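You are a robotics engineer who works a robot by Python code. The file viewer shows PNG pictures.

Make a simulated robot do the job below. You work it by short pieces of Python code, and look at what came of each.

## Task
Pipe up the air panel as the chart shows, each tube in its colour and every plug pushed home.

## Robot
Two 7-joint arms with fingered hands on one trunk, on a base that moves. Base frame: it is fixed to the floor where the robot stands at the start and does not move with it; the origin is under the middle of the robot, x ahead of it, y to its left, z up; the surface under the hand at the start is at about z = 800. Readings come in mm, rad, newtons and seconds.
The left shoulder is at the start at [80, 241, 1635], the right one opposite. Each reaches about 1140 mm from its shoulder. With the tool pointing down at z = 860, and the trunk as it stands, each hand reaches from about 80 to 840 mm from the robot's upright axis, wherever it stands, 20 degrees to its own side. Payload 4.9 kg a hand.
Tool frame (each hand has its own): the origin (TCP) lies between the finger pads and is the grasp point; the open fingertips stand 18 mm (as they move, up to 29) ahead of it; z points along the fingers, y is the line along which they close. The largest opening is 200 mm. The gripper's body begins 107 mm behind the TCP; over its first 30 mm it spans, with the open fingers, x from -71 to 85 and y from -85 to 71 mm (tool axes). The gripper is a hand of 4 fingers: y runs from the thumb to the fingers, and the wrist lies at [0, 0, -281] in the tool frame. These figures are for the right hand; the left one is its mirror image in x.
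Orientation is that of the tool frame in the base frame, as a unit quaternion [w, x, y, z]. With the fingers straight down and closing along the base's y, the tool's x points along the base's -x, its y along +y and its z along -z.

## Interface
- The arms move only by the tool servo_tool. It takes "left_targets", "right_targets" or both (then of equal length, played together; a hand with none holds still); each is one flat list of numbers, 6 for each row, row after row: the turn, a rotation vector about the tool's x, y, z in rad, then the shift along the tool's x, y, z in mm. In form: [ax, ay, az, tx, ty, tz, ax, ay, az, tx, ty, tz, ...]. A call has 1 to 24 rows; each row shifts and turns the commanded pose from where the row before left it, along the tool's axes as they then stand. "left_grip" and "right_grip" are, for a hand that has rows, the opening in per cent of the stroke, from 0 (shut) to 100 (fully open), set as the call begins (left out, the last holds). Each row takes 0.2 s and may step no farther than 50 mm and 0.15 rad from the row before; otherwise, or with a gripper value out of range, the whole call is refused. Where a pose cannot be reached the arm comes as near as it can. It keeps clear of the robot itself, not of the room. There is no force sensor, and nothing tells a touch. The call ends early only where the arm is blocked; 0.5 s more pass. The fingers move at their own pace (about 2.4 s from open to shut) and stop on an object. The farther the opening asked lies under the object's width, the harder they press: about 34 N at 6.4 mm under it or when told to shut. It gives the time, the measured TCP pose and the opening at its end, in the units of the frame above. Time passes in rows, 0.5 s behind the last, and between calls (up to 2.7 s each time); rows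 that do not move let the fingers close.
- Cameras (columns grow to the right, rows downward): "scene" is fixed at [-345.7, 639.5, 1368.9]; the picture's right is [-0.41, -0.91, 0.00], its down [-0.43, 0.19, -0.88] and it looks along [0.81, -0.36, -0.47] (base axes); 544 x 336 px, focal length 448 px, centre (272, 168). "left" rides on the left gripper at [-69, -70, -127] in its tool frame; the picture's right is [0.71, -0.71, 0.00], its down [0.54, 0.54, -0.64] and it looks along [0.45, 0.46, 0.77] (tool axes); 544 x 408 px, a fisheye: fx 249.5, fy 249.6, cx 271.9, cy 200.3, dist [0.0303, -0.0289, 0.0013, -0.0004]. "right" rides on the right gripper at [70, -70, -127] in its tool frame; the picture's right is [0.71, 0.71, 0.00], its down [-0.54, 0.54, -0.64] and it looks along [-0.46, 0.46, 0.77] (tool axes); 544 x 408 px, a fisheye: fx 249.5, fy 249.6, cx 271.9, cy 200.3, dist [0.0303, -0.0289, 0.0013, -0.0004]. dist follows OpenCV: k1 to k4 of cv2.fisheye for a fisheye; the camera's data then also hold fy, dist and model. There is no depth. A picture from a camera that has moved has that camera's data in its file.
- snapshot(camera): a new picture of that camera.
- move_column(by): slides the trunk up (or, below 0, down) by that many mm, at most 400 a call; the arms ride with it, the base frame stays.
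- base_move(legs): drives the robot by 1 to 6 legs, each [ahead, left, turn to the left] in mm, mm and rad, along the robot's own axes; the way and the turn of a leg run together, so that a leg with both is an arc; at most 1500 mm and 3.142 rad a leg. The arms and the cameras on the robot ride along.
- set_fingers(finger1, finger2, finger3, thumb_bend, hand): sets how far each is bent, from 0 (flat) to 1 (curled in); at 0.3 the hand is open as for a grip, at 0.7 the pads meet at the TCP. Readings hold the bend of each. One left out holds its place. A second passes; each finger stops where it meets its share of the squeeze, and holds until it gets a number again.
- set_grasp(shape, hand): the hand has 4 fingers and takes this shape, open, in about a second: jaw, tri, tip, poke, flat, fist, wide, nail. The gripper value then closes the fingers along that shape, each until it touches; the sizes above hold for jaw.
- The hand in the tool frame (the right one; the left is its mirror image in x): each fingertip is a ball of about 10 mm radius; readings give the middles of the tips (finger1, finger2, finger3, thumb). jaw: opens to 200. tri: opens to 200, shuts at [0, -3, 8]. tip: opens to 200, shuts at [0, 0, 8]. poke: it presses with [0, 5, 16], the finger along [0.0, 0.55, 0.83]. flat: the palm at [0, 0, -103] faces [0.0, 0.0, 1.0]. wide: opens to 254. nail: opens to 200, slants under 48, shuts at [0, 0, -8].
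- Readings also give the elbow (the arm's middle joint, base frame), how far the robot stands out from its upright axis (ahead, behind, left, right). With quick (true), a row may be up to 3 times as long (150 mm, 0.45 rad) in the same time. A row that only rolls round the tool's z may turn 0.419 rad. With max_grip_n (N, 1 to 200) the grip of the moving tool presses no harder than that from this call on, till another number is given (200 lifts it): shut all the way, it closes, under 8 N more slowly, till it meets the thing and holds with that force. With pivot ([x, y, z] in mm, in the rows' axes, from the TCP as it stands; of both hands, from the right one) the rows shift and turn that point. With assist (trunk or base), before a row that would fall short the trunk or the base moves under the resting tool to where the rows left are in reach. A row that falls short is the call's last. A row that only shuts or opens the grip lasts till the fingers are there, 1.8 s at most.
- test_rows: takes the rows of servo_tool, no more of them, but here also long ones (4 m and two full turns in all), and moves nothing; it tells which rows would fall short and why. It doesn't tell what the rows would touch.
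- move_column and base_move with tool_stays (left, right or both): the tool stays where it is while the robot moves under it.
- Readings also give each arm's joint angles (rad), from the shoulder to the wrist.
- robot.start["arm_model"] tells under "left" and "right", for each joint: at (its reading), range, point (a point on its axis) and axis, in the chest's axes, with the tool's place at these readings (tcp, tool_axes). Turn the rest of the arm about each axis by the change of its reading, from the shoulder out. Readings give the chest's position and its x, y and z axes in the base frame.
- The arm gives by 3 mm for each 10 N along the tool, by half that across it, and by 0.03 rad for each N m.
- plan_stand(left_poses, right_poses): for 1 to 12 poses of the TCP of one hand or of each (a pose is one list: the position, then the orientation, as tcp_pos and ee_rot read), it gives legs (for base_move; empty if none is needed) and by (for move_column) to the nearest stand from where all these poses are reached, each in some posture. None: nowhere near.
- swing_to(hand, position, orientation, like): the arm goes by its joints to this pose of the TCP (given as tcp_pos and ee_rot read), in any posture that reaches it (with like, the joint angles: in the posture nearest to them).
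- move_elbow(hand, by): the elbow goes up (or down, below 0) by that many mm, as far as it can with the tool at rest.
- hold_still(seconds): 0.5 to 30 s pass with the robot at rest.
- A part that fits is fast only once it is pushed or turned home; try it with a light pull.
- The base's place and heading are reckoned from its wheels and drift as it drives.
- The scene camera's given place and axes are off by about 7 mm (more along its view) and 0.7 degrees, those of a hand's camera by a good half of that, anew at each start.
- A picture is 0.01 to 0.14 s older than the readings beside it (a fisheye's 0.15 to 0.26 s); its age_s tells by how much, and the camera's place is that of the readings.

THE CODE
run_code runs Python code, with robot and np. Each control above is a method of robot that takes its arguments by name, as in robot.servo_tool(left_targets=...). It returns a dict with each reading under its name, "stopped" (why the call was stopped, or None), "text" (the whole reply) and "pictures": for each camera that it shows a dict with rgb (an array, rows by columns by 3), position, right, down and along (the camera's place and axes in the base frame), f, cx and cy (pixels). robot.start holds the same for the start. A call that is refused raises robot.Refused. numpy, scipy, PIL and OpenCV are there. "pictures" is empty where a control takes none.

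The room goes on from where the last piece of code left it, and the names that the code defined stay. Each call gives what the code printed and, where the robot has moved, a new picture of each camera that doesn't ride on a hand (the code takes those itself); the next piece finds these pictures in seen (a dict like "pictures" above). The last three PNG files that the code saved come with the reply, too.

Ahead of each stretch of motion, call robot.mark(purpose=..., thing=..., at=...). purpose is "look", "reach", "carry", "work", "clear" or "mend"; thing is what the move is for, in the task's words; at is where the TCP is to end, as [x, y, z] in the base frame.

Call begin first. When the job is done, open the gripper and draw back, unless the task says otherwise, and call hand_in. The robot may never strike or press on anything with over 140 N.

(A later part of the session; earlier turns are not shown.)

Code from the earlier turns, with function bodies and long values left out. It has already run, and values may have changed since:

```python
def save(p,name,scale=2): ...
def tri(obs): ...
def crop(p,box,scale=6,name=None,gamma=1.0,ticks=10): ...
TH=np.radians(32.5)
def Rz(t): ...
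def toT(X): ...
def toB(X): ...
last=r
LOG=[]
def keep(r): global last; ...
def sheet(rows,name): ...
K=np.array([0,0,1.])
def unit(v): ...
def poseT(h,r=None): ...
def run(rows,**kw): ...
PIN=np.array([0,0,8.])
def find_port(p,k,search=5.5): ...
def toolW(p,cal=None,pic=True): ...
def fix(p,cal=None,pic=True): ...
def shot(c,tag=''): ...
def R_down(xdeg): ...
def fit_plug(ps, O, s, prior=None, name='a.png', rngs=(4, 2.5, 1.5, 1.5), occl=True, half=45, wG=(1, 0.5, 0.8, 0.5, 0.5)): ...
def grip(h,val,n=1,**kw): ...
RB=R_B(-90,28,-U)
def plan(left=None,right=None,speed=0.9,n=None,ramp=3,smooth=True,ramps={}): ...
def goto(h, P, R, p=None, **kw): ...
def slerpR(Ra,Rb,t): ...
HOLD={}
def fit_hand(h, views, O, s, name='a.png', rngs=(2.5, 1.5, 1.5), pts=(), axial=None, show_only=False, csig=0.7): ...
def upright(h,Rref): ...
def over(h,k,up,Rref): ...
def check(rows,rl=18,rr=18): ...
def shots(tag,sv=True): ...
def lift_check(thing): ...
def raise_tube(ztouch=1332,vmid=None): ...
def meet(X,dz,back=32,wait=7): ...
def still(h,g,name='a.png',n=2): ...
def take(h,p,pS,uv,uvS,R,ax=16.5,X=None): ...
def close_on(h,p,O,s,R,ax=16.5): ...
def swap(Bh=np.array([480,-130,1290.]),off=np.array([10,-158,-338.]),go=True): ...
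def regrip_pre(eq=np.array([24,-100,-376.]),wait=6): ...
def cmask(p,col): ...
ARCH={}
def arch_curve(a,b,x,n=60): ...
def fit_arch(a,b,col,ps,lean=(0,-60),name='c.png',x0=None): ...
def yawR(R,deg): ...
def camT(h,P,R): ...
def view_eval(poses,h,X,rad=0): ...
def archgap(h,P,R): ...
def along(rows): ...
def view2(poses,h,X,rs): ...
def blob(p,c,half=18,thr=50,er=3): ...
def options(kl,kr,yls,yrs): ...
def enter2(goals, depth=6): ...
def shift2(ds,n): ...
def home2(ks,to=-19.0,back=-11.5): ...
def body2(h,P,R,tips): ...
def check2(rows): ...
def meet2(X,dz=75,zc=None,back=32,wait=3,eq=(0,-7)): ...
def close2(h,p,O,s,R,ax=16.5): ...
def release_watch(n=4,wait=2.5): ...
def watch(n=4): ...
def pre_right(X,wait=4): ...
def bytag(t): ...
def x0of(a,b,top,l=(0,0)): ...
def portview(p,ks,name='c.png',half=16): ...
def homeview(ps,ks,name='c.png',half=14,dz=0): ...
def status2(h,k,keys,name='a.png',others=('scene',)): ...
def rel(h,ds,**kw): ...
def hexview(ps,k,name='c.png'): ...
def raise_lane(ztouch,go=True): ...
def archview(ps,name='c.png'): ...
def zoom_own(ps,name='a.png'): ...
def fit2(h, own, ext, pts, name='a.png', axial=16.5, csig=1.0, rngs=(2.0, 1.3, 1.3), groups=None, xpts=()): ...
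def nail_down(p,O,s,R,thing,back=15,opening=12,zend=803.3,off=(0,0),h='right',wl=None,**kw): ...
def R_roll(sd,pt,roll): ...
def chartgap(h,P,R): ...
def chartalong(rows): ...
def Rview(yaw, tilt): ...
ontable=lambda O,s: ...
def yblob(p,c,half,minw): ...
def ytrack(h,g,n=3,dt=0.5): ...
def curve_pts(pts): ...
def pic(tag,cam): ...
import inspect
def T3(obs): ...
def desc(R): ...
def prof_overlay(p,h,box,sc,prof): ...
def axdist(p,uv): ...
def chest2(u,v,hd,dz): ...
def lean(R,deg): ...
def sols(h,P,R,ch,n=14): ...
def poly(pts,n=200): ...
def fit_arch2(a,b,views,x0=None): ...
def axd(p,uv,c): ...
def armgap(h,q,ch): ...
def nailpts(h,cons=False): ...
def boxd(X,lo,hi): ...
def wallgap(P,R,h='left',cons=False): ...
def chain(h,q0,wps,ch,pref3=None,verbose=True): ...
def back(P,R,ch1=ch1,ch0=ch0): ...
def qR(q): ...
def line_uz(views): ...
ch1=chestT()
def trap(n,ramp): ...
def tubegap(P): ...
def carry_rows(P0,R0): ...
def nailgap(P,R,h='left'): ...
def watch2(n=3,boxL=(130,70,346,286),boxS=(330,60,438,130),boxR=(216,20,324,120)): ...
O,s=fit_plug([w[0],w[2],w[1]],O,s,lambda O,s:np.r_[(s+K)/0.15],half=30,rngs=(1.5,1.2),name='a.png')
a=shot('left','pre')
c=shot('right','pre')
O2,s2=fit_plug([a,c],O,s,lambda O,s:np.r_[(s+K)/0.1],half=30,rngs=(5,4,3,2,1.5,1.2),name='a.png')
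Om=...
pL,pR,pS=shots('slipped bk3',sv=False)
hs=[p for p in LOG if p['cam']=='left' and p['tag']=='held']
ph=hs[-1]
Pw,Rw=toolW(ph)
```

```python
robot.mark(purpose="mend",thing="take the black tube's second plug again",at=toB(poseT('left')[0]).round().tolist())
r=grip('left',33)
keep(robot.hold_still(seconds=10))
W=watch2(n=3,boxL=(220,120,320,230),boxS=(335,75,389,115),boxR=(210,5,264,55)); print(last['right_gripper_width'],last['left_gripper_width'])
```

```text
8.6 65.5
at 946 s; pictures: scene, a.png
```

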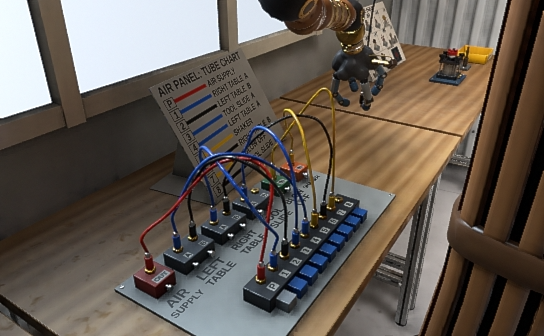

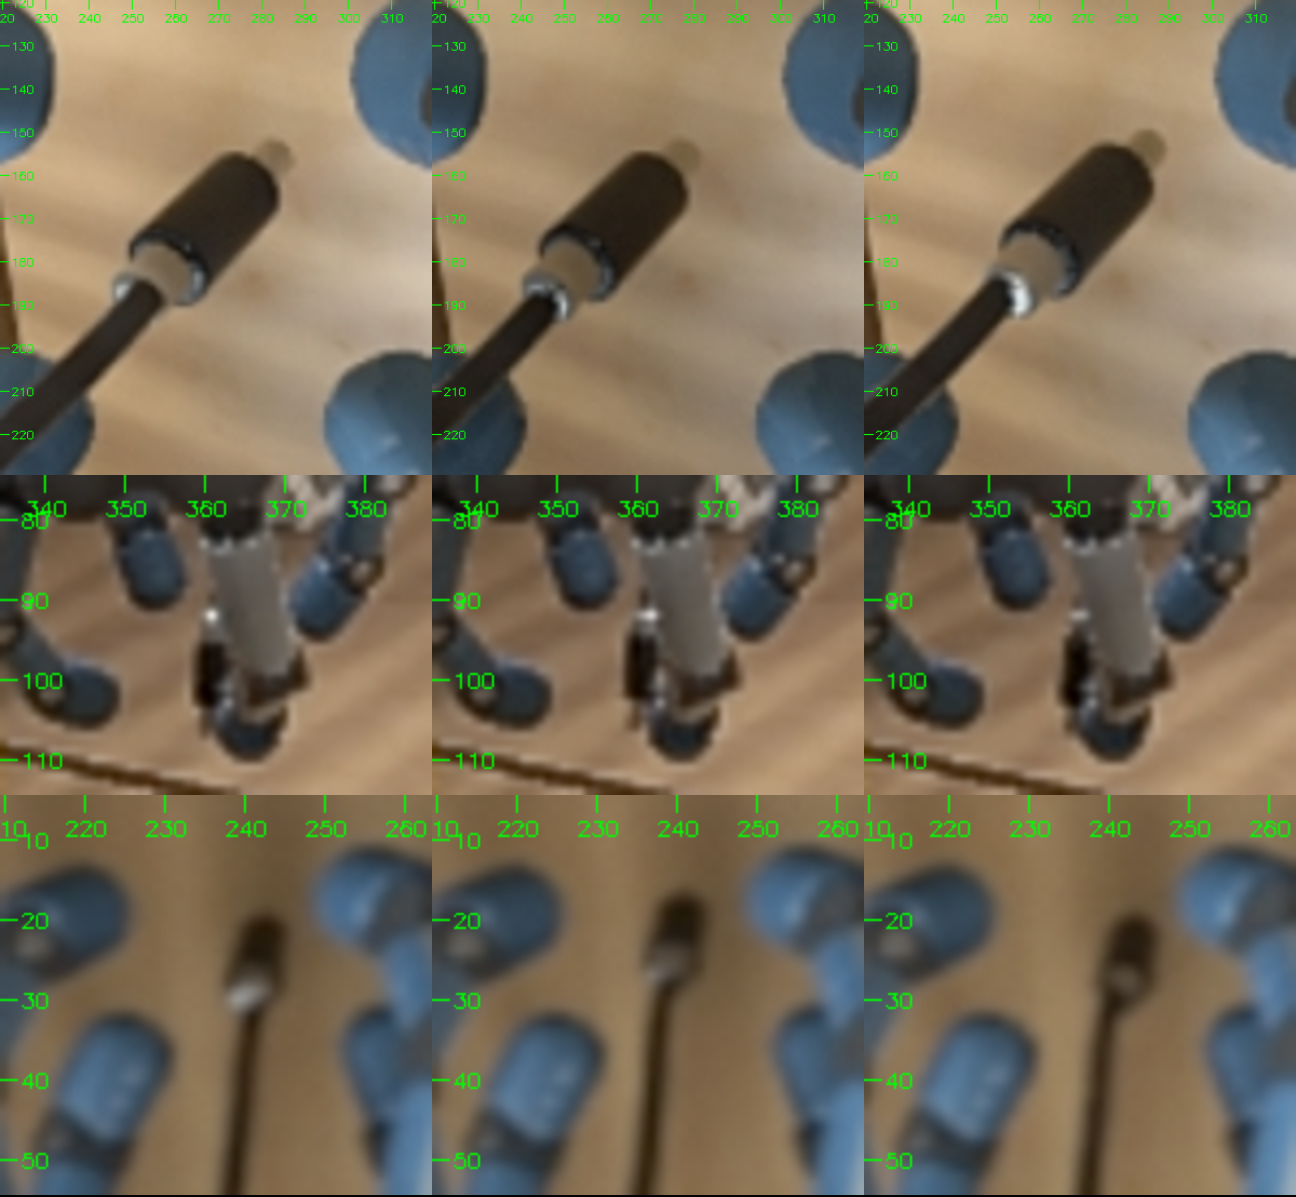

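```python
F=[]
for w,(a_,c_) in zip(W,[((266.5,172),(241,25.5)),((261.5,172),(240,23)),((268.5,170),(242.5,25))]):
    X=toT(tri([(fix(w[0]),a_),(fix(w[2]),c_)])[0])
    F.append(fit_plug([w[0],w[2]],X-13*K,-K,lambda O,s:np.r_[(s+K)/0.1],half=30,rngs=(3,2,1.5,1.2),name='a.png'))
    fit_plug([w[0]],*F[-1],lambda O,s:np.r_[(s+K)/0.03],half=30,rngs=(1.5,1.2),name=None)
Om=np.mean([f_[0] for f_ in F],0); Pw,Rw=toolW(W[-1][0]); print(Om,toT(Pw+Rw@PIN))
print(toT(tri([(fix(w[0]),(285.5,153)),(fix(w[1]),(359.8,106.8))])[0]))
```

```text
plug O [ 538.25 -516.11  900.3 ] s [ 0.014 -0.001 -1.   ] sd [0.24 0.19 0.34] [0.8 0.5] n [33, 29] cost 10.0
plug O [ 539.37 -517.    898.57] s [ 0.013 -0.003 -1.   ] sd [0.82 0.59 1.2 ] [0.9 0.6] n [33] cost 2.5
plug O [ 540.68 -521.58  898.03] s [-0.    -0.012 -1.   ] sd [0.23 0.19 0.33] [0.8 0.5] n [33, 29] cost 8.2
plug O [ 540.85 -521.82  897.68] s [ 0.007 -0.024 -1.   ] sd [0.84 0.64 1.23] [1.  0.6] n [33] cost 2.0
plug O [ 536.46 -514.94  899.66] s [-0.015  0.01  -1.   ] sd [0.22 0.17 0.31] [0.7 0.5] n [33, 29] cost 5.9
plug O [ 536.48 -515.02  899.62] s [-0.004 -0.002 -1.   ] sd [0.75 0.55 1.14] [0.9 0.6] n [33] cost 1.2
[ 538.46397923 -517.54186297  899.3320903 ] [ 542.04939574 -514.06271452  918.13708365]
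[ 539.68212683 -516.75804035  883.63070796]
at 946 s; pictures: a.png
```

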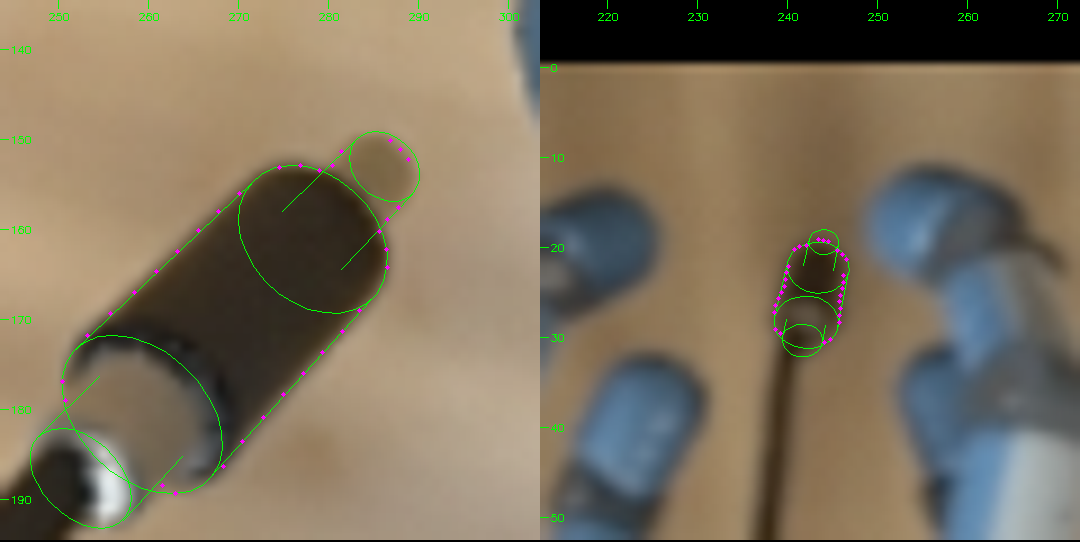

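```python
g=np.array([538.6,-518.0,898.3+13.5])
r=goto('left',g-RB@PIN,RB,W[-1][0],speed=0.2,n=2,left_grip=25)
keep(robot.hold_still(seconds=6)); F=[]
for i in range(2):
    if i: keep(robot.hold_still(seconds=0.5))
    a=shot('left','pre'); c=shot('right','pre')
    F.append(fit_plug([a,c],Om,-K,lambda O,s:np.r_[(s+K)/0.1],half=30,rngs=(6,5,4,3,2,1.5,1.2),name='a.png'))
Pw,Rw=toolW(a); print(toT(Pw+Rw@PIN).round(1),[(toT(Pw+Rw@PIN)-f_[0]).round(1) for f_ in F])
```

```text
plug O [ 541.84 -520.77  895.8 ] s [ 0.03   0.041 -0.999] sd [0.35 0.33 0.41] [1.3 0.9] n [8, 28] cost 6.6
plug O [ 540.73 -521.18  899.08] s [-0.027  0.015 -1.   ] sd [0.27 0.2  0.36] [0.9 0.6] n [33, 28] cost 10.4
[ 536.7 -517.   911.5] [array([-5.2,  3.8, 15.7]), array([-4.1,  4.2, 12.4])]
at 959 s; pictures: scene, a.png
```

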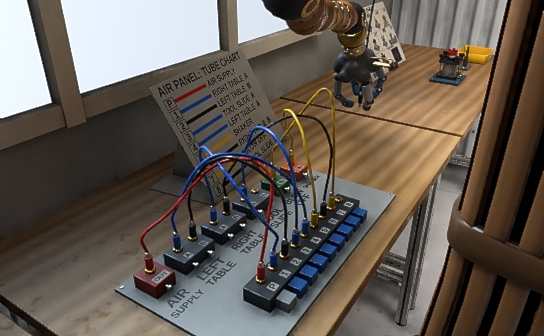

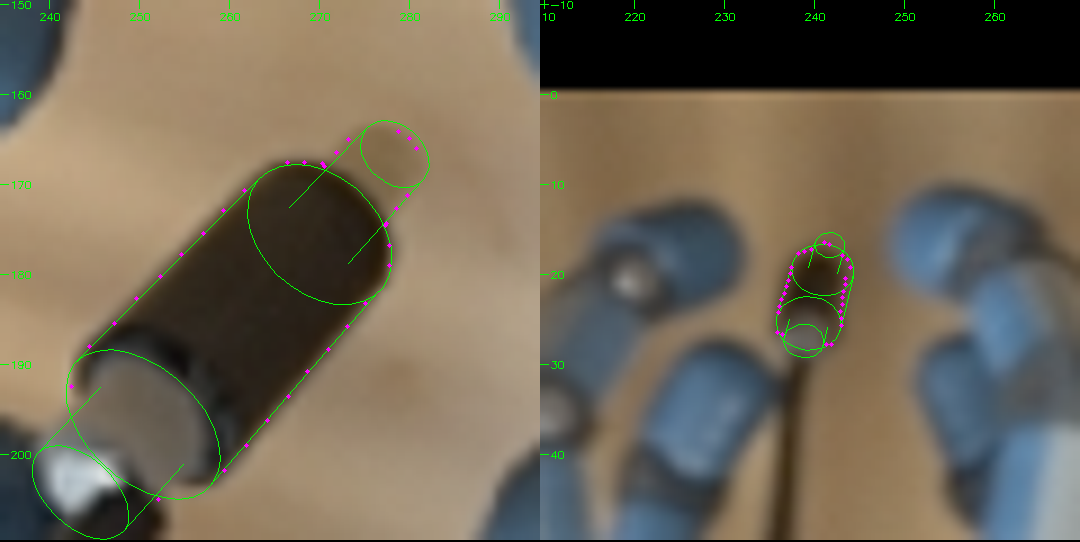

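```python
def sample_plug(n,O0,dt=0.5):
    out=[]; ims=[]
    for i in range(n):
        keep(robot.hold_still(seconds=dt)); a=shot('left','pre'); c=shot('right','pre')
        # seed from the dark blob in the right picture and the left one
        best=None
        for d in ([0,0,0],[4,0,0],[-4,0,0],[0,4,0],[0,-4,0]):
            import io,contextlib
            buf=io.StringIO()
            with contextlib.redirect_stdout(buf): f_=fit_plug([a,c],O0+d,-K,lambda O,s:np.r_[(s+K)/0.06],half=30,rngs=(4,3,2,1.5,1.2),name=None)
            t=buf.getvalue(); nn=eval(t.split(' n ')[1].split(' cost')[0]); cost=float(t.split('cost')[1]); sc=cost-1.0*sum(nn)
            if best is None or sc<best[0]: best=(sc,f_,nn,cost)
        print(last['time'],best[1][0].round(1),best[1][1].round(2),best[2],best[3]); out.append(best[1][0]); ims.append(crop(a,(225,140,305,230),4,None,0.7))
    sheet([ims],'a.png'); return np.array(out),a
Os,a=sample_plug(4,np.array([539.5,-519,899]))
print(Os.mean(0))
```

```text
961.8 [ 537.4 -520.9  898.6] [-0.03  0.01 -1.  ] [33, 29] 8.7
965.1 [ 539.4 -518.9  898.4] [-0.01  0.01 -1.  ] [35, 29] 8.4
966.6 [ 539.3 -518.1  899.4] [-0.03  0.02 -1.  ] [32, 29] 8.8
967.2 [ 540.  -518.3  898.5] [-0.01  0.   -1.  ] [35, 28] 9.3
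[ 539.03255173 -519.05664996  898.7265711 ]
at 967 s; pictures: scene, a.png
```

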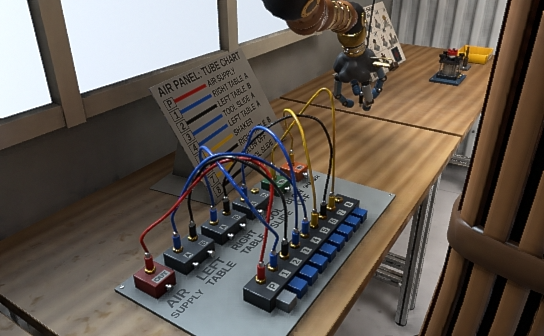

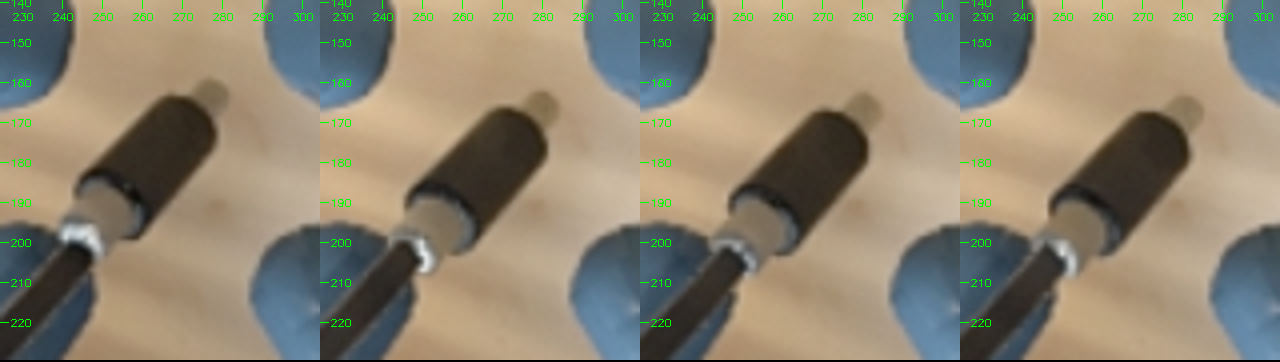

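```python
g=np.array([539.2,-519.0,898.7+13.3])
r=goto('left',g-RB@PIN,RB,a,speed=0.2,n=1)
r=grip('left',0,max_grip_n=14); print(last['left_gripper_width'],last['left_fingertips'])
pL,pR,pS=shots('held',sv=False)
HOLD['left']=(np.array([2.0,-1.7,22.5]),unit([0.15,-0.15,0.98])); fit_hand('left',[(pL,pL),(pR,pL),(pS,pL)],*HOLD['left'],name='b.png',show_only=True)
```

```text
8.3 [[-15.2, -0.2, 9.3], [0.0, 17.3, 9.1], [15.6, -0.6, 9.0], [0.1, -13.0, 8.4]]
at 970 s; pictures: scene, b.png
```

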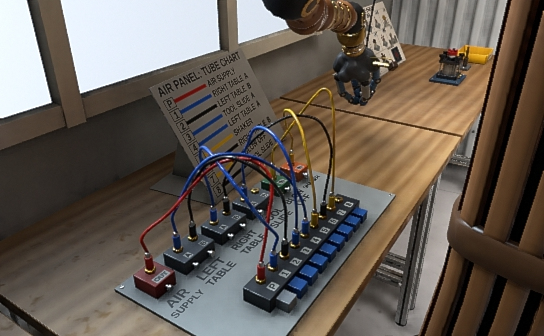

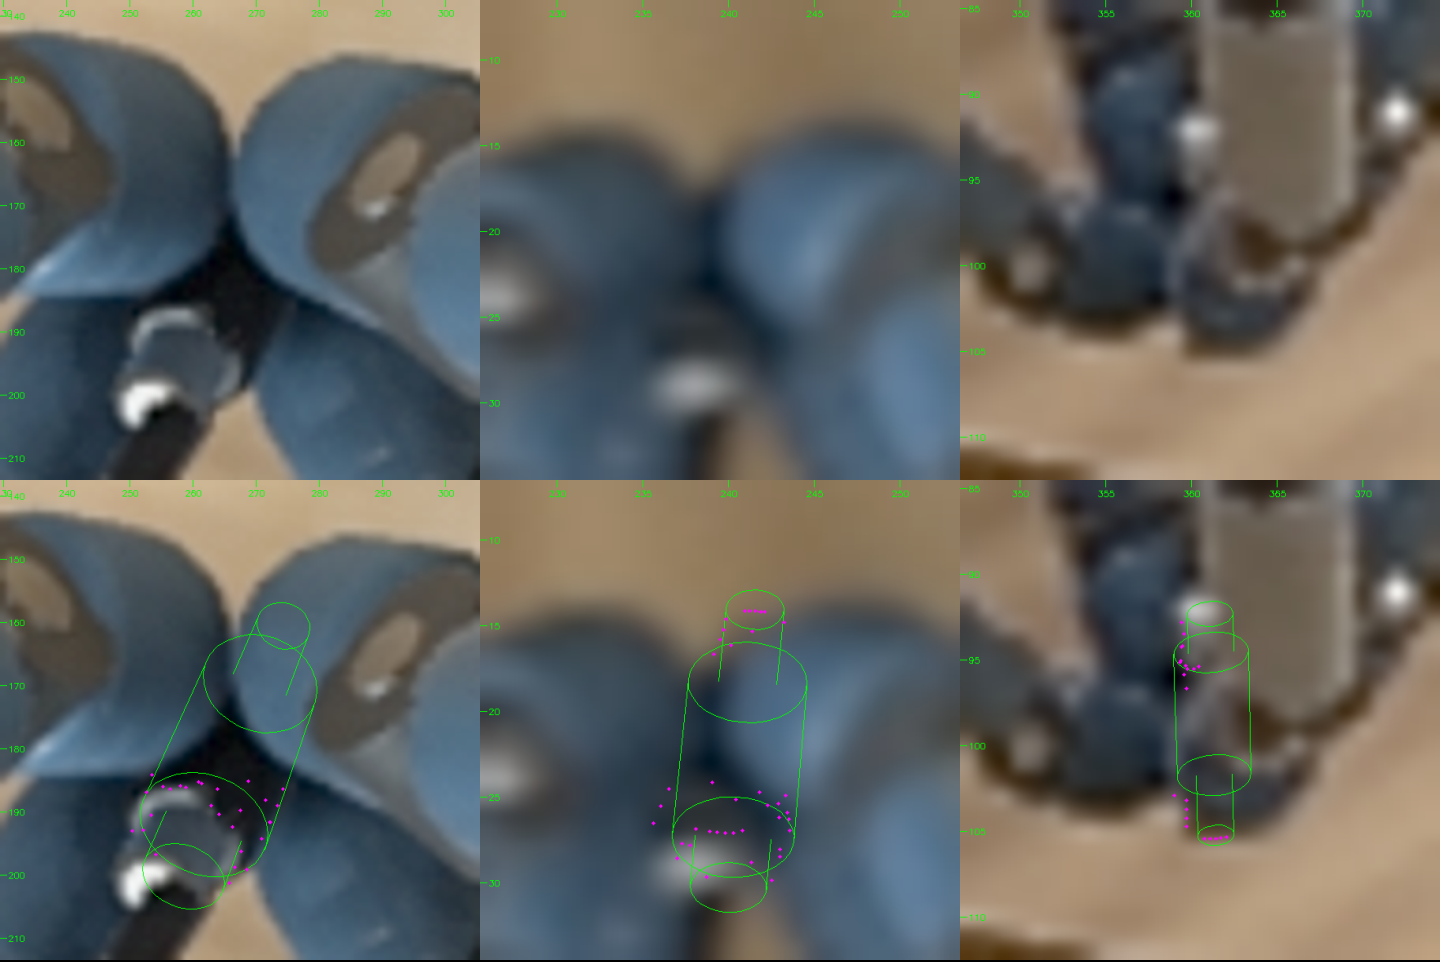

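```python
zoom_own([(pL,(240,155,290,215)),(pR,(245,150,295,215))],'a.png')
print(last['left_fingertips'],last['right_fingertips'])
print(ARCH[('7','BO')][::3].round().astype(int).tolist()); print(ARCH[('3','TA')][::4].round().astype(int).tolist()); print(ARCH[('6','RB')][::4].round().astype(int).tolist())
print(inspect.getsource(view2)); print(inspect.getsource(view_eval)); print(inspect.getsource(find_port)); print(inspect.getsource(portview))
```

```text
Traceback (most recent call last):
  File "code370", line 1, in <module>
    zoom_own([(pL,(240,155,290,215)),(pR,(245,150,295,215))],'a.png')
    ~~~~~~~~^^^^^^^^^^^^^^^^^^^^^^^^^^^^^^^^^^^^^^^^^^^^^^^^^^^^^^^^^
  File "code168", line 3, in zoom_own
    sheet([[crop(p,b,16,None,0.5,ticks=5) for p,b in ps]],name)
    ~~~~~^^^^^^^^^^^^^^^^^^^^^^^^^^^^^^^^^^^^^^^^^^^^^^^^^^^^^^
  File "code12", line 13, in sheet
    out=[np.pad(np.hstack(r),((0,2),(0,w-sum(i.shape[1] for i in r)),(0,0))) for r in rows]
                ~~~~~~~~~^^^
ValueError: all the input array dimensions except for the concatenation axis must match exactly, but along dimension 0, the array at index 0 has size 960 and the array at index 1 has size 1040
at 970 s; pictures: none, as the robot has not moved
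```

```python
zoom_own([(pL,(240,152,290,214)),(pR,(245,152,295,214))],'a.png')
print(last['left_fingertips'],last['right_fingertips'])
print(ARCH[('7','BO')][::3].round().astype(int).tolist()); print(ARCH[('3','TA')][::4].round().astype(int).tolist()); print(ARCH[('6','RB')][::4].round().astype(int).tolist())
```

```text
[[-15.2, -0.2, 9.3], [0.0, 17.3, 9.1], [15.6, -0.6, 9.0], [0.1, -13.0, 8.4]] [[17.7, 6.1, 9.0], [-6.5, 7.9, 6.4], [-9.9, -3.6, 5.9], [0.4, -11.8, 6.8]]
[[389, -20, 884], [388, -21, 912], [389, -23, 942], [392, -26, 971], [397, -31, 999], [403, -38, 1026], [412, -48, 1051], [427, -63, 1075], [449, -76, 1080], [470, -78, 1057], [487, -77, 1032], [502, -75, 1008], [519, -71, 985], [537, -67, 963], [554, -64, 939], [565, -62, 913], [566, -63, 884]]
[[388, 132, 880], [387, 129, 921], [395, 126, 984], [414, 126, 1033], [441, 130, 1055], [470, 138, 1054], [494, 148, 1041], [508, 157, 1026], [511, 162, 1018], [506, 160, 1020], [498, 150, 1029], [496, 132, 1035], [506, 107, 1027], [528, 81, 994], [555, 59, 935]]
[[388, 18, 880], [387, 16, 900], [385, 14, 936], [387, 15, 978], [394, 20, 1015], [407, 29, 1044], [426, 41, 1060], [449, 54, 1065], [474, 67, 1058], [500, 79, 1042], [523, 90, 1019], [542, 99, 993], [556, 106, 965], [563, 112, 937], [565, 115, 906]]
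at 970 s; pictures: a.png
```

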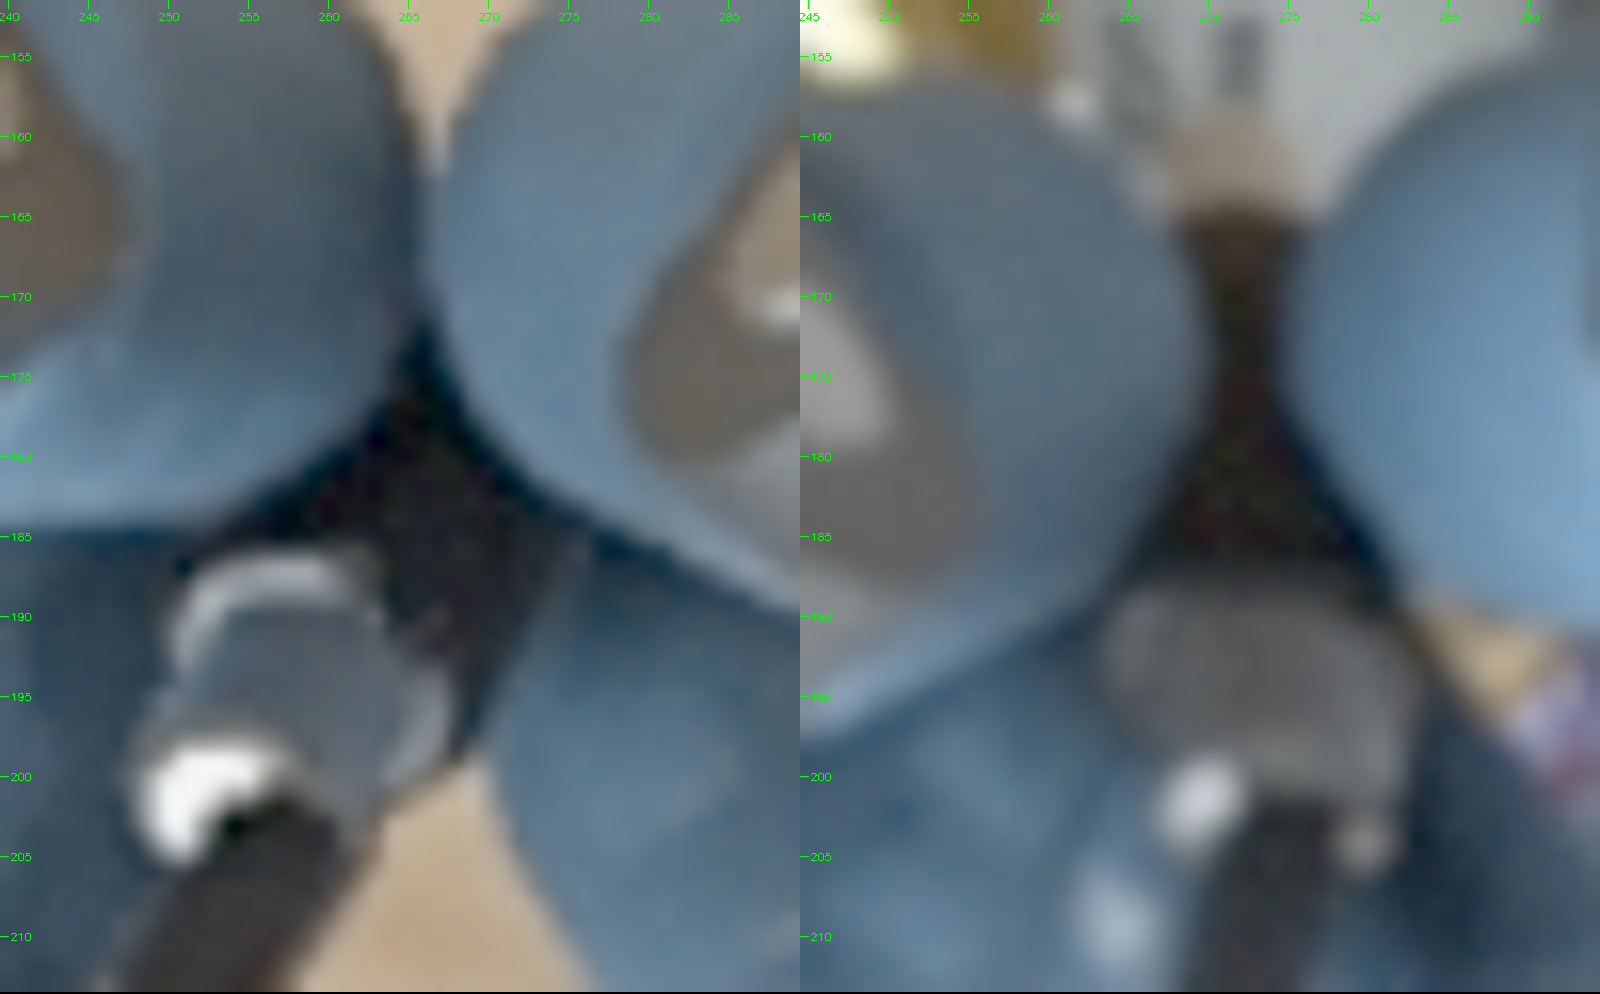

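```python
seen_t=set()
for p_ in LOG[665:]:
    t=p_['r']['time']
    if t in seen_t or t<887: continue
    seen_t.add(t); print(t,p_['r']['right_fingertips'],p_['r']['right_gripper_width'],p_['r']['right_bend'])
print('yellow case')
seen_t=set()
for p_ in LOG[455:545]:
    t=p_['r']['time']
    if t in seen_t: continue
    seen_t.add(t); print(t,p_['tag'],p_['r']['left_fingertips'])
```

```text
889.0 [[14.6, 1.5, 7.7], [1.0, 12.7, 7.5], [-11.8, -1.5, 8.9], [-0.1, -13.8, 8.6]] 8.7 [0.68, 0.69, 0.69, 0.68]
895.7 [[16.1, 0.8, 7.7], [1.0, 12.7, 7.5], [-12.1, 0.4, 7.7], [-0.5, -13.7, 7.4]] 8.6 [0.68, 0.69, 0.69, 0.68]
904.3 [[16.5, 2.0, 7.0], [-0.6, 12.6, 8.7], [-11.6, -0.7, 7.9], [-0.5, -13.7, 7.4]] 8.6 [0.68, 0.69, 0.69, 0.68]
905.0 [[14.7, 2.6, 6.0], [-0.6, 12.6, 8.7], [-11.6, -0.7, 7.9], [-0.5, -13.7, 7.4]] 8.6 [0.68, 0.69, 0.69, 0.68]
905.8 [[14.7, 2.6, 6.0], [-2.4, 12.7, 8.2], [-11.6, -0.7, 7.9], [-0.5, -13.7, 7.4]] 8.6 [0.68, 0.69, 0.69, 0.68]
914.1 [[15.0, 2.8, 6.3], [-3.4, 13.0, 7.0], [-11.5, -2.2, 6.8], [0.0, -12.7, 8.1]] 8.6 [0.68, 0.69, 0.7, 0.68]
914.9 [[15.3, 4.5, 7.4], [-3.4, 13.0, 7.0], [-11.1, -3.4, 7.2], [0.0, -12.7, 8.1]] 8.6 [0.68, 0.69, 0.7, 0.68]
915.6 [[15.3, 4.5, 7.4], [-4.3, 12.6, 7.3], [-11.1, -3.4, 7.2], [0.0, -12.7, 8.1]] 8.6 [0.68, 0.69, 0.7, 0.68]
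923.6 [[15.7, 3.8, 7.4], [-5.1, 10.6, 7.3], [-10.2, -2.0, 6.8], [0.0, -12.7, 8.1]] 8.6 [0.68, 0.7, 0.7, 0.68]
924.4 [[15.7, 3.8, 7.4], [-5.1, 10.6, 7.3], [-10.2, -2.0, 6.8], [0.0, -12.7, 8.1]] 8.6 [0.68, 0.7, 0.7, 0.68]
927.8 [[17.6, 4.9, 7.3], [-7.7, 10.0, 7.3], [-10.2, -2.0, 6.8], [0.0, -12.7, 8.1]] 8.6 [0.68, 0.7, 0.7, 0.68]
931.0 [[17.6, 4.9, 7.3], [-7.3, 9.1, 5.9], [-10.6, -2.8, 5.4], [0.2, -13.6, 7.3]] 8.6 [0.67, 0.7, 0.71, 0.68]
932.1 [[17.6, 4.9, 7.3], [-7.3, 9.1, 5.9], [-10.6, -2.8, 5.4], [0.4, -11.8, 6.8]] 8.6 [0.67, 0.71, 0.71, 0.68]
944.3 [[17.6, 4.9, 7.3], [-6.5, 7.9, 6.4], [-9.9, -3.6, 5.9], [0.4, -11.8, 6.8]] 8.6 [0.67, 0.71, 0.71, 0.68]
945.0 [[17.6, 4.9, 7.3], [-6.5, 7.9, 6.4], [-9.9, -3.6, 5.9], [0.4, -11.8, 6.8]] 8.6 [0.67, 0.71, 0.71, 0.68]
945.8 [[17.6, 4.9, 7.3], [-6.5, 7.9, 6.4], [-9.9, -3.6, 5.9], [0.4, -11.8, 6.8]] 8.6 [0.67, 0.71, 0.71, 0.68]
955.8 [[17.9, 4.5, 8.7], [-6.5, 7.9, 6.4], [-9.9, -3.6, 5.9], [0.4, -11.8, 6.8]] 8.5 [0.67, 0.71, 0.71, 0.68]
958.4 [[17.9, 4.5, 8.7], [-6.5, 7.9, 6.4], [-9.9, -3.6, 5.9], [0.4, -11.8, 6.8]] 8.5 [0.67, 0.71, 0.71, 0.68]
961.8 [[17.9, 4.5, 8.7], [-6.5, 7.9, 6.4], [-9.9, -3.6, 5.9], [0.4, -11.8, 6.8]] 8.5 [0.67, 0.71, 0.71, 0.68]
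965.1 [[17.7, 6.1, 9.0], [-6.5, 7.9, 6.4], [-9.9, -3.6, 5.9], [0.4, -11.8, 6.8]] 8.5 [0.67, 0.71, 0.71, 0.68]
966.6 [[17.7, 6.1, 9.0], [-6.5, 7.9, 6.4], [-9.9, -3.6, 5.9], [0.4, -11.8, 6.8]] 8.5 [0.67, 0.71, 0.71, 0.68]
967.2 [[17.7, 6.1, 9.0], [-6.5, 7.9, 6.4], [-9.9, -3.6, 5.9], [0.4, -11.8, 6.8]] 8.5 [0.67, 0.71, 0.71, 0.68]
969.5 [[17.7, 6.1, 9.0], [-6.5, 7.9, 6.4], [-9.9, -3.6, 5.9], [0.4, -11.8, 6.8]] 8.5 [0.67, 0.71, 0.71, 0.68]
yellow case
610.8 pre [[-41.0, 0.5, 8.3], [-0.4, 41.0, 8.8], [40.9, 0.4, 8.3], [-0.9, -42.0, 7.7]]
613.7 held [[-12.1, 0.0, 6.8], [0.5, 14.4, 7.0], [15.1, -0.1, 7.7], [-0.4, -12.9, 6.9]]
626.3 sway [[-11.6, 0.4, 7.6], [-0.1, 14.3, 7.0], [15.1, -0.1, 7.7], [-0.6, -12.3, 6.8]]
627.1 sway [[-11.6, 0.4, 7.6], [-0.1, 14.3, 7.0], [14.3, 1.0, 7.7], [-0.6, -12.3, 6.8]]
634.9 pre [[-11.6, 0.4, 7.6], [-0.1, 14.3, 7.0], [14.3, 1.0, 7.7], [-0.3, -12.3, 6.7]]
635.6 pre [[-11.6, 0.4, 7.6], [-0.1, 14.3, 7.0], [14.3, 1.0, 7.7], [-0.3, -12.3, 6.7]]
640.4 pre [[-10.4, 0.7, 5.3], [-2.4, 13.8, 6.6], [15.9, 2.0, 8.5], [-0.2, -12.0, 5.8]]
641.2 pre [[-10.4, 0.7, 5.3], [-3.3, 13.8, 6.7], [15.9, 2.0, 8.5], [-0.2, -12.0, 5.8]]
646.0 pre [[-8.9, -1.5, 6.1], [-3.7, 12.4, 7.5], [15.4, 3.4, 7.7], [-0.2, -12.0, 5.8]]
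646.8 pre [[-8.9, -1.5, 6.1], [-4.8, 13.3, 6.5], [15.4, 3.4, 7.7], [-0.2, -12.0, 5.8]]
651.1 held [[-8.0, -3.8, 4.9], [-11.1, 5.4, 4.0], [14.1, 8.2, 6.9], [0.3, -9.3, 4.9]]
652.7 eased [[-9.1, -3.6, 6.1], [-10.9, 6.9, 4.2], [14.8, 5.0, 7.7], [-0.1, -10.0, 5.3]]
656.8 pre [[-10.3, -3.0, 6.7], [-8.3, 10.2, 6.5], [17.4, 0.1, 8.8], [-0.1, -9.9, 7.1]]
657.5 pre [[-10.3, -1.8, 6.4], [-7.3, 11.0, 6.6], [17.2, -0.8, 8.7], [-0.1, -9.9, 7.1]]
662.4 pre [[-10.3, -1.8, 6.4], [-7.9, 12.1, 6.9], [17.3, -2.4, 9.6], [0.5, -11.8, 6.0]]
663.1 pre [[-10.3, -1.8, 6.4], [-7.9, 12.1, 6.9], [17.3, -2.4, 9.6], [0.5, -11.8, 6.0]]
663.9 pre [[-10.3, -1.8, 6.4], [-7.9, 12.1, 6.9], [17.3, -2.4, 9.6], [0.5, -11.8, 6.0]]
664.6 pre [[-10.3, -1.8, 6.4], [-7.9, 12.1, 6.9], [17.3, -2.4, 9.6], [-0.1, -9.4, 5.7]]
668.5 pre [[-8.7, -1.6, 7.5], [-7.9, 12.1, 6.9], [16.4, -3.5, 9.3], [-0.1, -9.4, 5.7]]
669.2 pre [[-8.7, -1.6, 7.5], [-7.9, 12.1, 6.9], [16.4, -3.5, 9.3], [-0.1, -9.4, 5.7]]
672.8 pre [[-8.7, -1.6, 7.5], [-7.9, 12.1, 6.9], [16.6, -2.8, 9.2], [-0.1, -9.4, 5.7]]
676.0 held [[-8.9, 0.0, 6.6], [-7.9, 12.1, 6.9], [15.9, -4.0, 8.3], [-0.1, -9.4, 5.7]]
688.4 over 7 BO [[-8.9, 0.0, 6.6], [-6.8, 11.1, 7.7], [13.8, -5.6, 8.3], [0.1, -8.3, 6.3]]
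689.7 push 7 [[-8.9, 0.0, 6.6], [-6.8, 11.1, 7.7], [13.8, -5.6, 8.3], [0.1, -8.3, 6.3]]
690.6 push 7 [[-8.9, 0.0, 6.6], [-6.8, 11.1, 7.7], [13.8, -5.6, 8.3], [0.1, -8.3, 6.3]]
691.3 push 7 [[-8.9, 0.0, 6.6], [-6.8, 11.1, 7.7], [13.8, -5.6, 8.3], [0.1, -8.3, 6.3]]
697.1 view L stem [[-8.4, 0.3, 7.7], [-6.2, 13.2, 7.4], [15.2, -4.8, 8.4], [0.1, -8.3, 6.3]]
703.6 near BO [[-8.4, 0.3, 7.7], [-6.2, 13.2, 7.4], [15.2, -4.8, 8.4], [0.1, -8.3, 6.3]]
707.0 near BO2 [[-8.4, 0.3, 7.7], [-6.2, 13.2, 7.4], [15.2, -4.8, 8.4], [0.1, -8.3, 6.3]]
708.7 push BO [[-8.4, 0.3, 7.7], [-6.2, 13.2, 7.4], [13.3, -5.4, 8.3], [0.1, -8.3, 6.3]]
711.8 push BO [[-8.7, -0.7, 7.2], [-4.8, 11.7, 7.1], [13.4, -3.7, 7.2], [0.1, -8.3, 6.3]]
715.1 regrip BO [[-24.0, -0.4, 8.3], [-0.4, 24.1, 8.2], [24.7, 0.6, 8.0], [-0.2, -25.2, 8.1]]
716.4 regripped [[-15.3, 0.5, 7.9], [0.7, 11.1, 7.5], [12.4, 0.2, 7.2], [0.5, -16.6, 8.2]]
717.4 push BO [[-13.9, 1.1, 8.7], [1.1, 11.0, 7.2], [11.2, 1.6, 6.4], [0.6, -15.0, 6.4]]
717.9 push BO [[-13.8, 2.3, 8.2], [1.1, 11.0, 7.2], [11.2, 1.6, 6.4], [0.6, -15.0, 6.4]]
718.7 push BO [[-13.9, 1.7, 7.4], [1.1, 11.0, 7.2], [10.9, -0.2, 8.0], [-0.6, -14.6, 7.8]]
at 970 s; pictures: none, as the robot has not moved
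```

```python
fit2('right',pR,[],[(13,(271.5,161.3),.5),(-26,(273.3,194.2),.5),(-34,(274.3,203),.5)],name='a.png',axial=17,csig=2.0)
HOLD['left']=(np.array([3.0,-1.5,22.]),unit([0.2,-0.2,0.96]))
fit2('left',pL,[],[(-26,(258.8,193.8),.5),(-34,(255.2,202.3),.5)],name='b.png',axial=14,csig=1.0)
RR8=upright('right',yawR(R_down(-135),-90)); RLT=upright('left',yawR(R_down(45),-72)); print(desc(RR8),desc(RLT))
PR,RR0=poseT('right'); PL,RL0=poseT('left')
P8,_=over('right','8',24,RR8); print(P8)
wr=[(np.array([440,-520,1185.]),slerpR(RR0,RR8,0.33)),(np.array([392,-385,1050.]),slerpR(RR0,RR8,0.72)),(np.array([P8[0]-3,-215,918.]),RR8)]
wl=[(np.array([612,-445,995.]),slerpR(RL0,RLT,0.33)),(np.array([630,-310,1100.]),slerpR(RL0,RLT,0.72)),(np.array([590,-150,1165.]),RLT)]
rows=plan(left=wl,right=wr,speed=0.85); check(rows,14,14); along(rows); chartalong(rows)
chain('left',last['left_joint angles'],[('s',*w) for w in wl]+[('hov',[565,-20,1165],RLT)],ch1);chain('right',last['right_joint angles'],[('s',*w) for w in wr]+[('8',P8,RR8)],ch1); print(len(rows['left']))
```

```text
right O [ 3.74  1.74 23.64] s [ 0.009 -0.062  0.998] tilt 3.6 tip [ 3.87  0.94 36.61] sd tip uvz [0.39 1.34 0.81] max 1.34 axial 16.4 off [ 0.3 -4.7 -0.3] n [] res [[-0.1, -0.1], [0.2, 0.2], [-0.2, -0.2]]
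left O [ 2.09 -0.6  22.61] s [ 0.156 -0.201  0.967] tilt 14.8 tip [ 4.12 -3.22 35.18] sd tip uvz [2.07 1.69 1.19] max 2.08 axial 14.1 off [ 0.3 -0.1 -0.1] n [] res [[0.1, 0.1], [-0.1, -0.1]]
z az   36 tilt   4 | x az  135 el  -1 z az -155 tilt  15 | x az  -28 el  -9
[388.98567532 -62.53419612 906.06448266]
dist [374, 331, 283, 247, 238, 253, 275, 302, 323] gap [169, 157, 137, 134, 153, 163, 153, 150, 147]
left arch gap [249, 246, 246, 238, 222, 212, 195, 172, 149]
right arch gap [532, 497, 444, 389, 330, 273, 211, 143, 98]
left chart gap [206, 183, 160, 154, 156, 164, 178, 198, 214]
right chart gap [475, 459, 437, 415, 393, 370, 344, 318, 295]
  s      [-0.08  0.74 -1.24  1.19  0.92 -1.13  0.09] err 0.0 margin 0.87 q6min 1.01 elb [536, 59, 1314] armgap 151
  s      [ 0.26  0.86 -1.41  1.55  1.11 -1.48 -0.29] err 0.0 margin 0.53 q6min 1.27 elb [593, 159, 1348] armgap 198
  s      [ 0.6   1.03 -1.66  1.97  1.27 -1.59 -0.46] err 0.0 margin 0.42 q6min 1.54 elb [618, 292, 1404] armgap 239
  hov    [ 0.94  1.13 -1.85  2.2   1.3  -1.52 -0.52] err 0.0 margin 0.36 q6min 1.52 elb [575, 422, 1437] armgap 322
  s      [-1.25 -0.89  1.44  2.2   1.29 -1.74 -1.7 ] err 0.0 margin 0.14 q6min 1.74 elb [10, -605, 1350] armgap 590
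  s      [-0.94 -0.76  0.76  2.37  0.64 -1.6  -0.99] err 0.0 margin 0.20 q6min 1.60 elb [-47, -499, 1291] armgap 385
  s      [-0.89 -0.54  0.22  2.12  0.12 -1.53 -0.3 ] err 0.0 margin 0.23 q6min 1.53 elb [4, -415, 1230] armgap 149
  8      [-0.96 -0.33 -0.01  1.97 -0.01 -1.58 -0.03] err 0.0 margin 0.43 q6min 1.56 elb [73, -357, 1198] armgap 67
18
at 970 s; pictures: a.png, b.png
```

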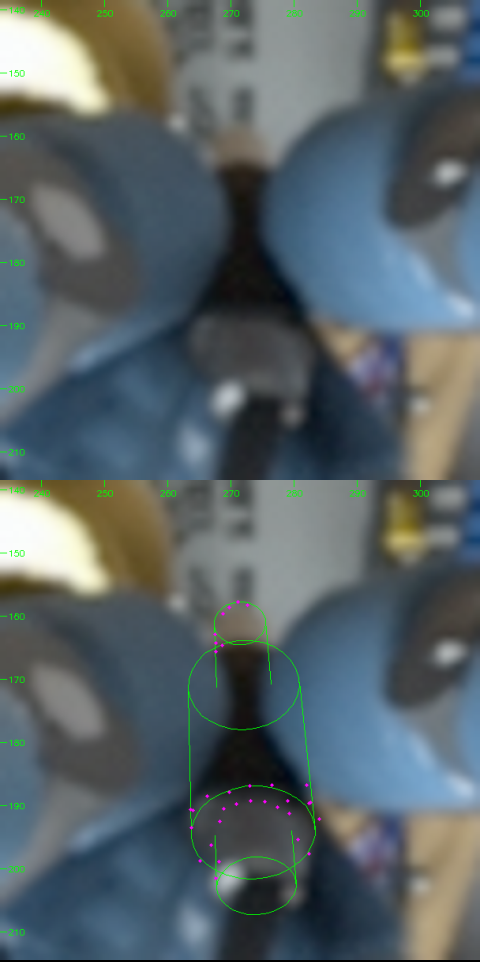

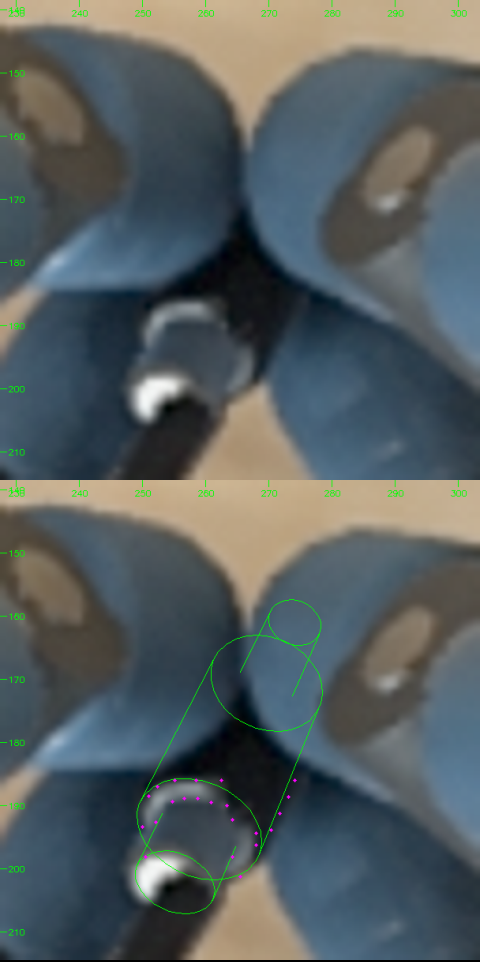

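```python
wr[-1]=(np.array([P8[0]-2,-190,915.]),RR8); wl[-1]=(np.array([588,-135,1165.]),RLT)
rows=plan(left=wl,right=wr,speed=0.78)
t_=robot.test_rows(**{h+'_targets':[float(x) for x in v.ravel()] for h,v in rows.items()})['text']; print(len(rows['left']),t_[:200])
if 'every row is in reach' in t_:
    robot.mark(purpose="carry",thing="black tube to port 8 and TOOL SLIDE B",at=toB(P8).round().tolist())
    r=run(rows); print(r['stopped'])
    for h in('left','right'): print(poseT(h)[0].round(1),desc(poseT(h)[1]),last[h+'_joint angles'],last[h+'_fingertips'])
    pL,pR,pS=shots('beside 8')
```

```text
20 every row is in reach
left fingertips at the last pose, as now bent (base frame): [[552.0, 199.0, 1159.0], [569.0, 185.0, 1160.0], [581.0, 201.0, 1154.0], [565.0, 212.0, 1154.0]]
right fingertips at t
None
[ 587.5 -135.2 1164.3] z az -154 tilt  15 | x az  -28 el  -9 [0.656, 0.878, -1.574, 2.018, 1.173, -1.751, -0.504] [[-12.8, 1.1, 7.5], [1.4, 17.0, 9.5], [15.7, 1.5, 7.5], [0.7, -9.7, 7.7]]
[ 388.9 -192.   913.4] z az   30 tilt   4 | x az  135 el  -1 [-0.862, -0.515, 0.159, 2.107, 0.075, -1.525, -0.271] [[17.7, 6.1, 9.0], [-6.6, 8.1, 5.1], [-9.9, -3.6, 5.9], [0.4, -11.8, 6.8]]
at 975 s; pictures: scene, left.png, right.png, scene.png
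```

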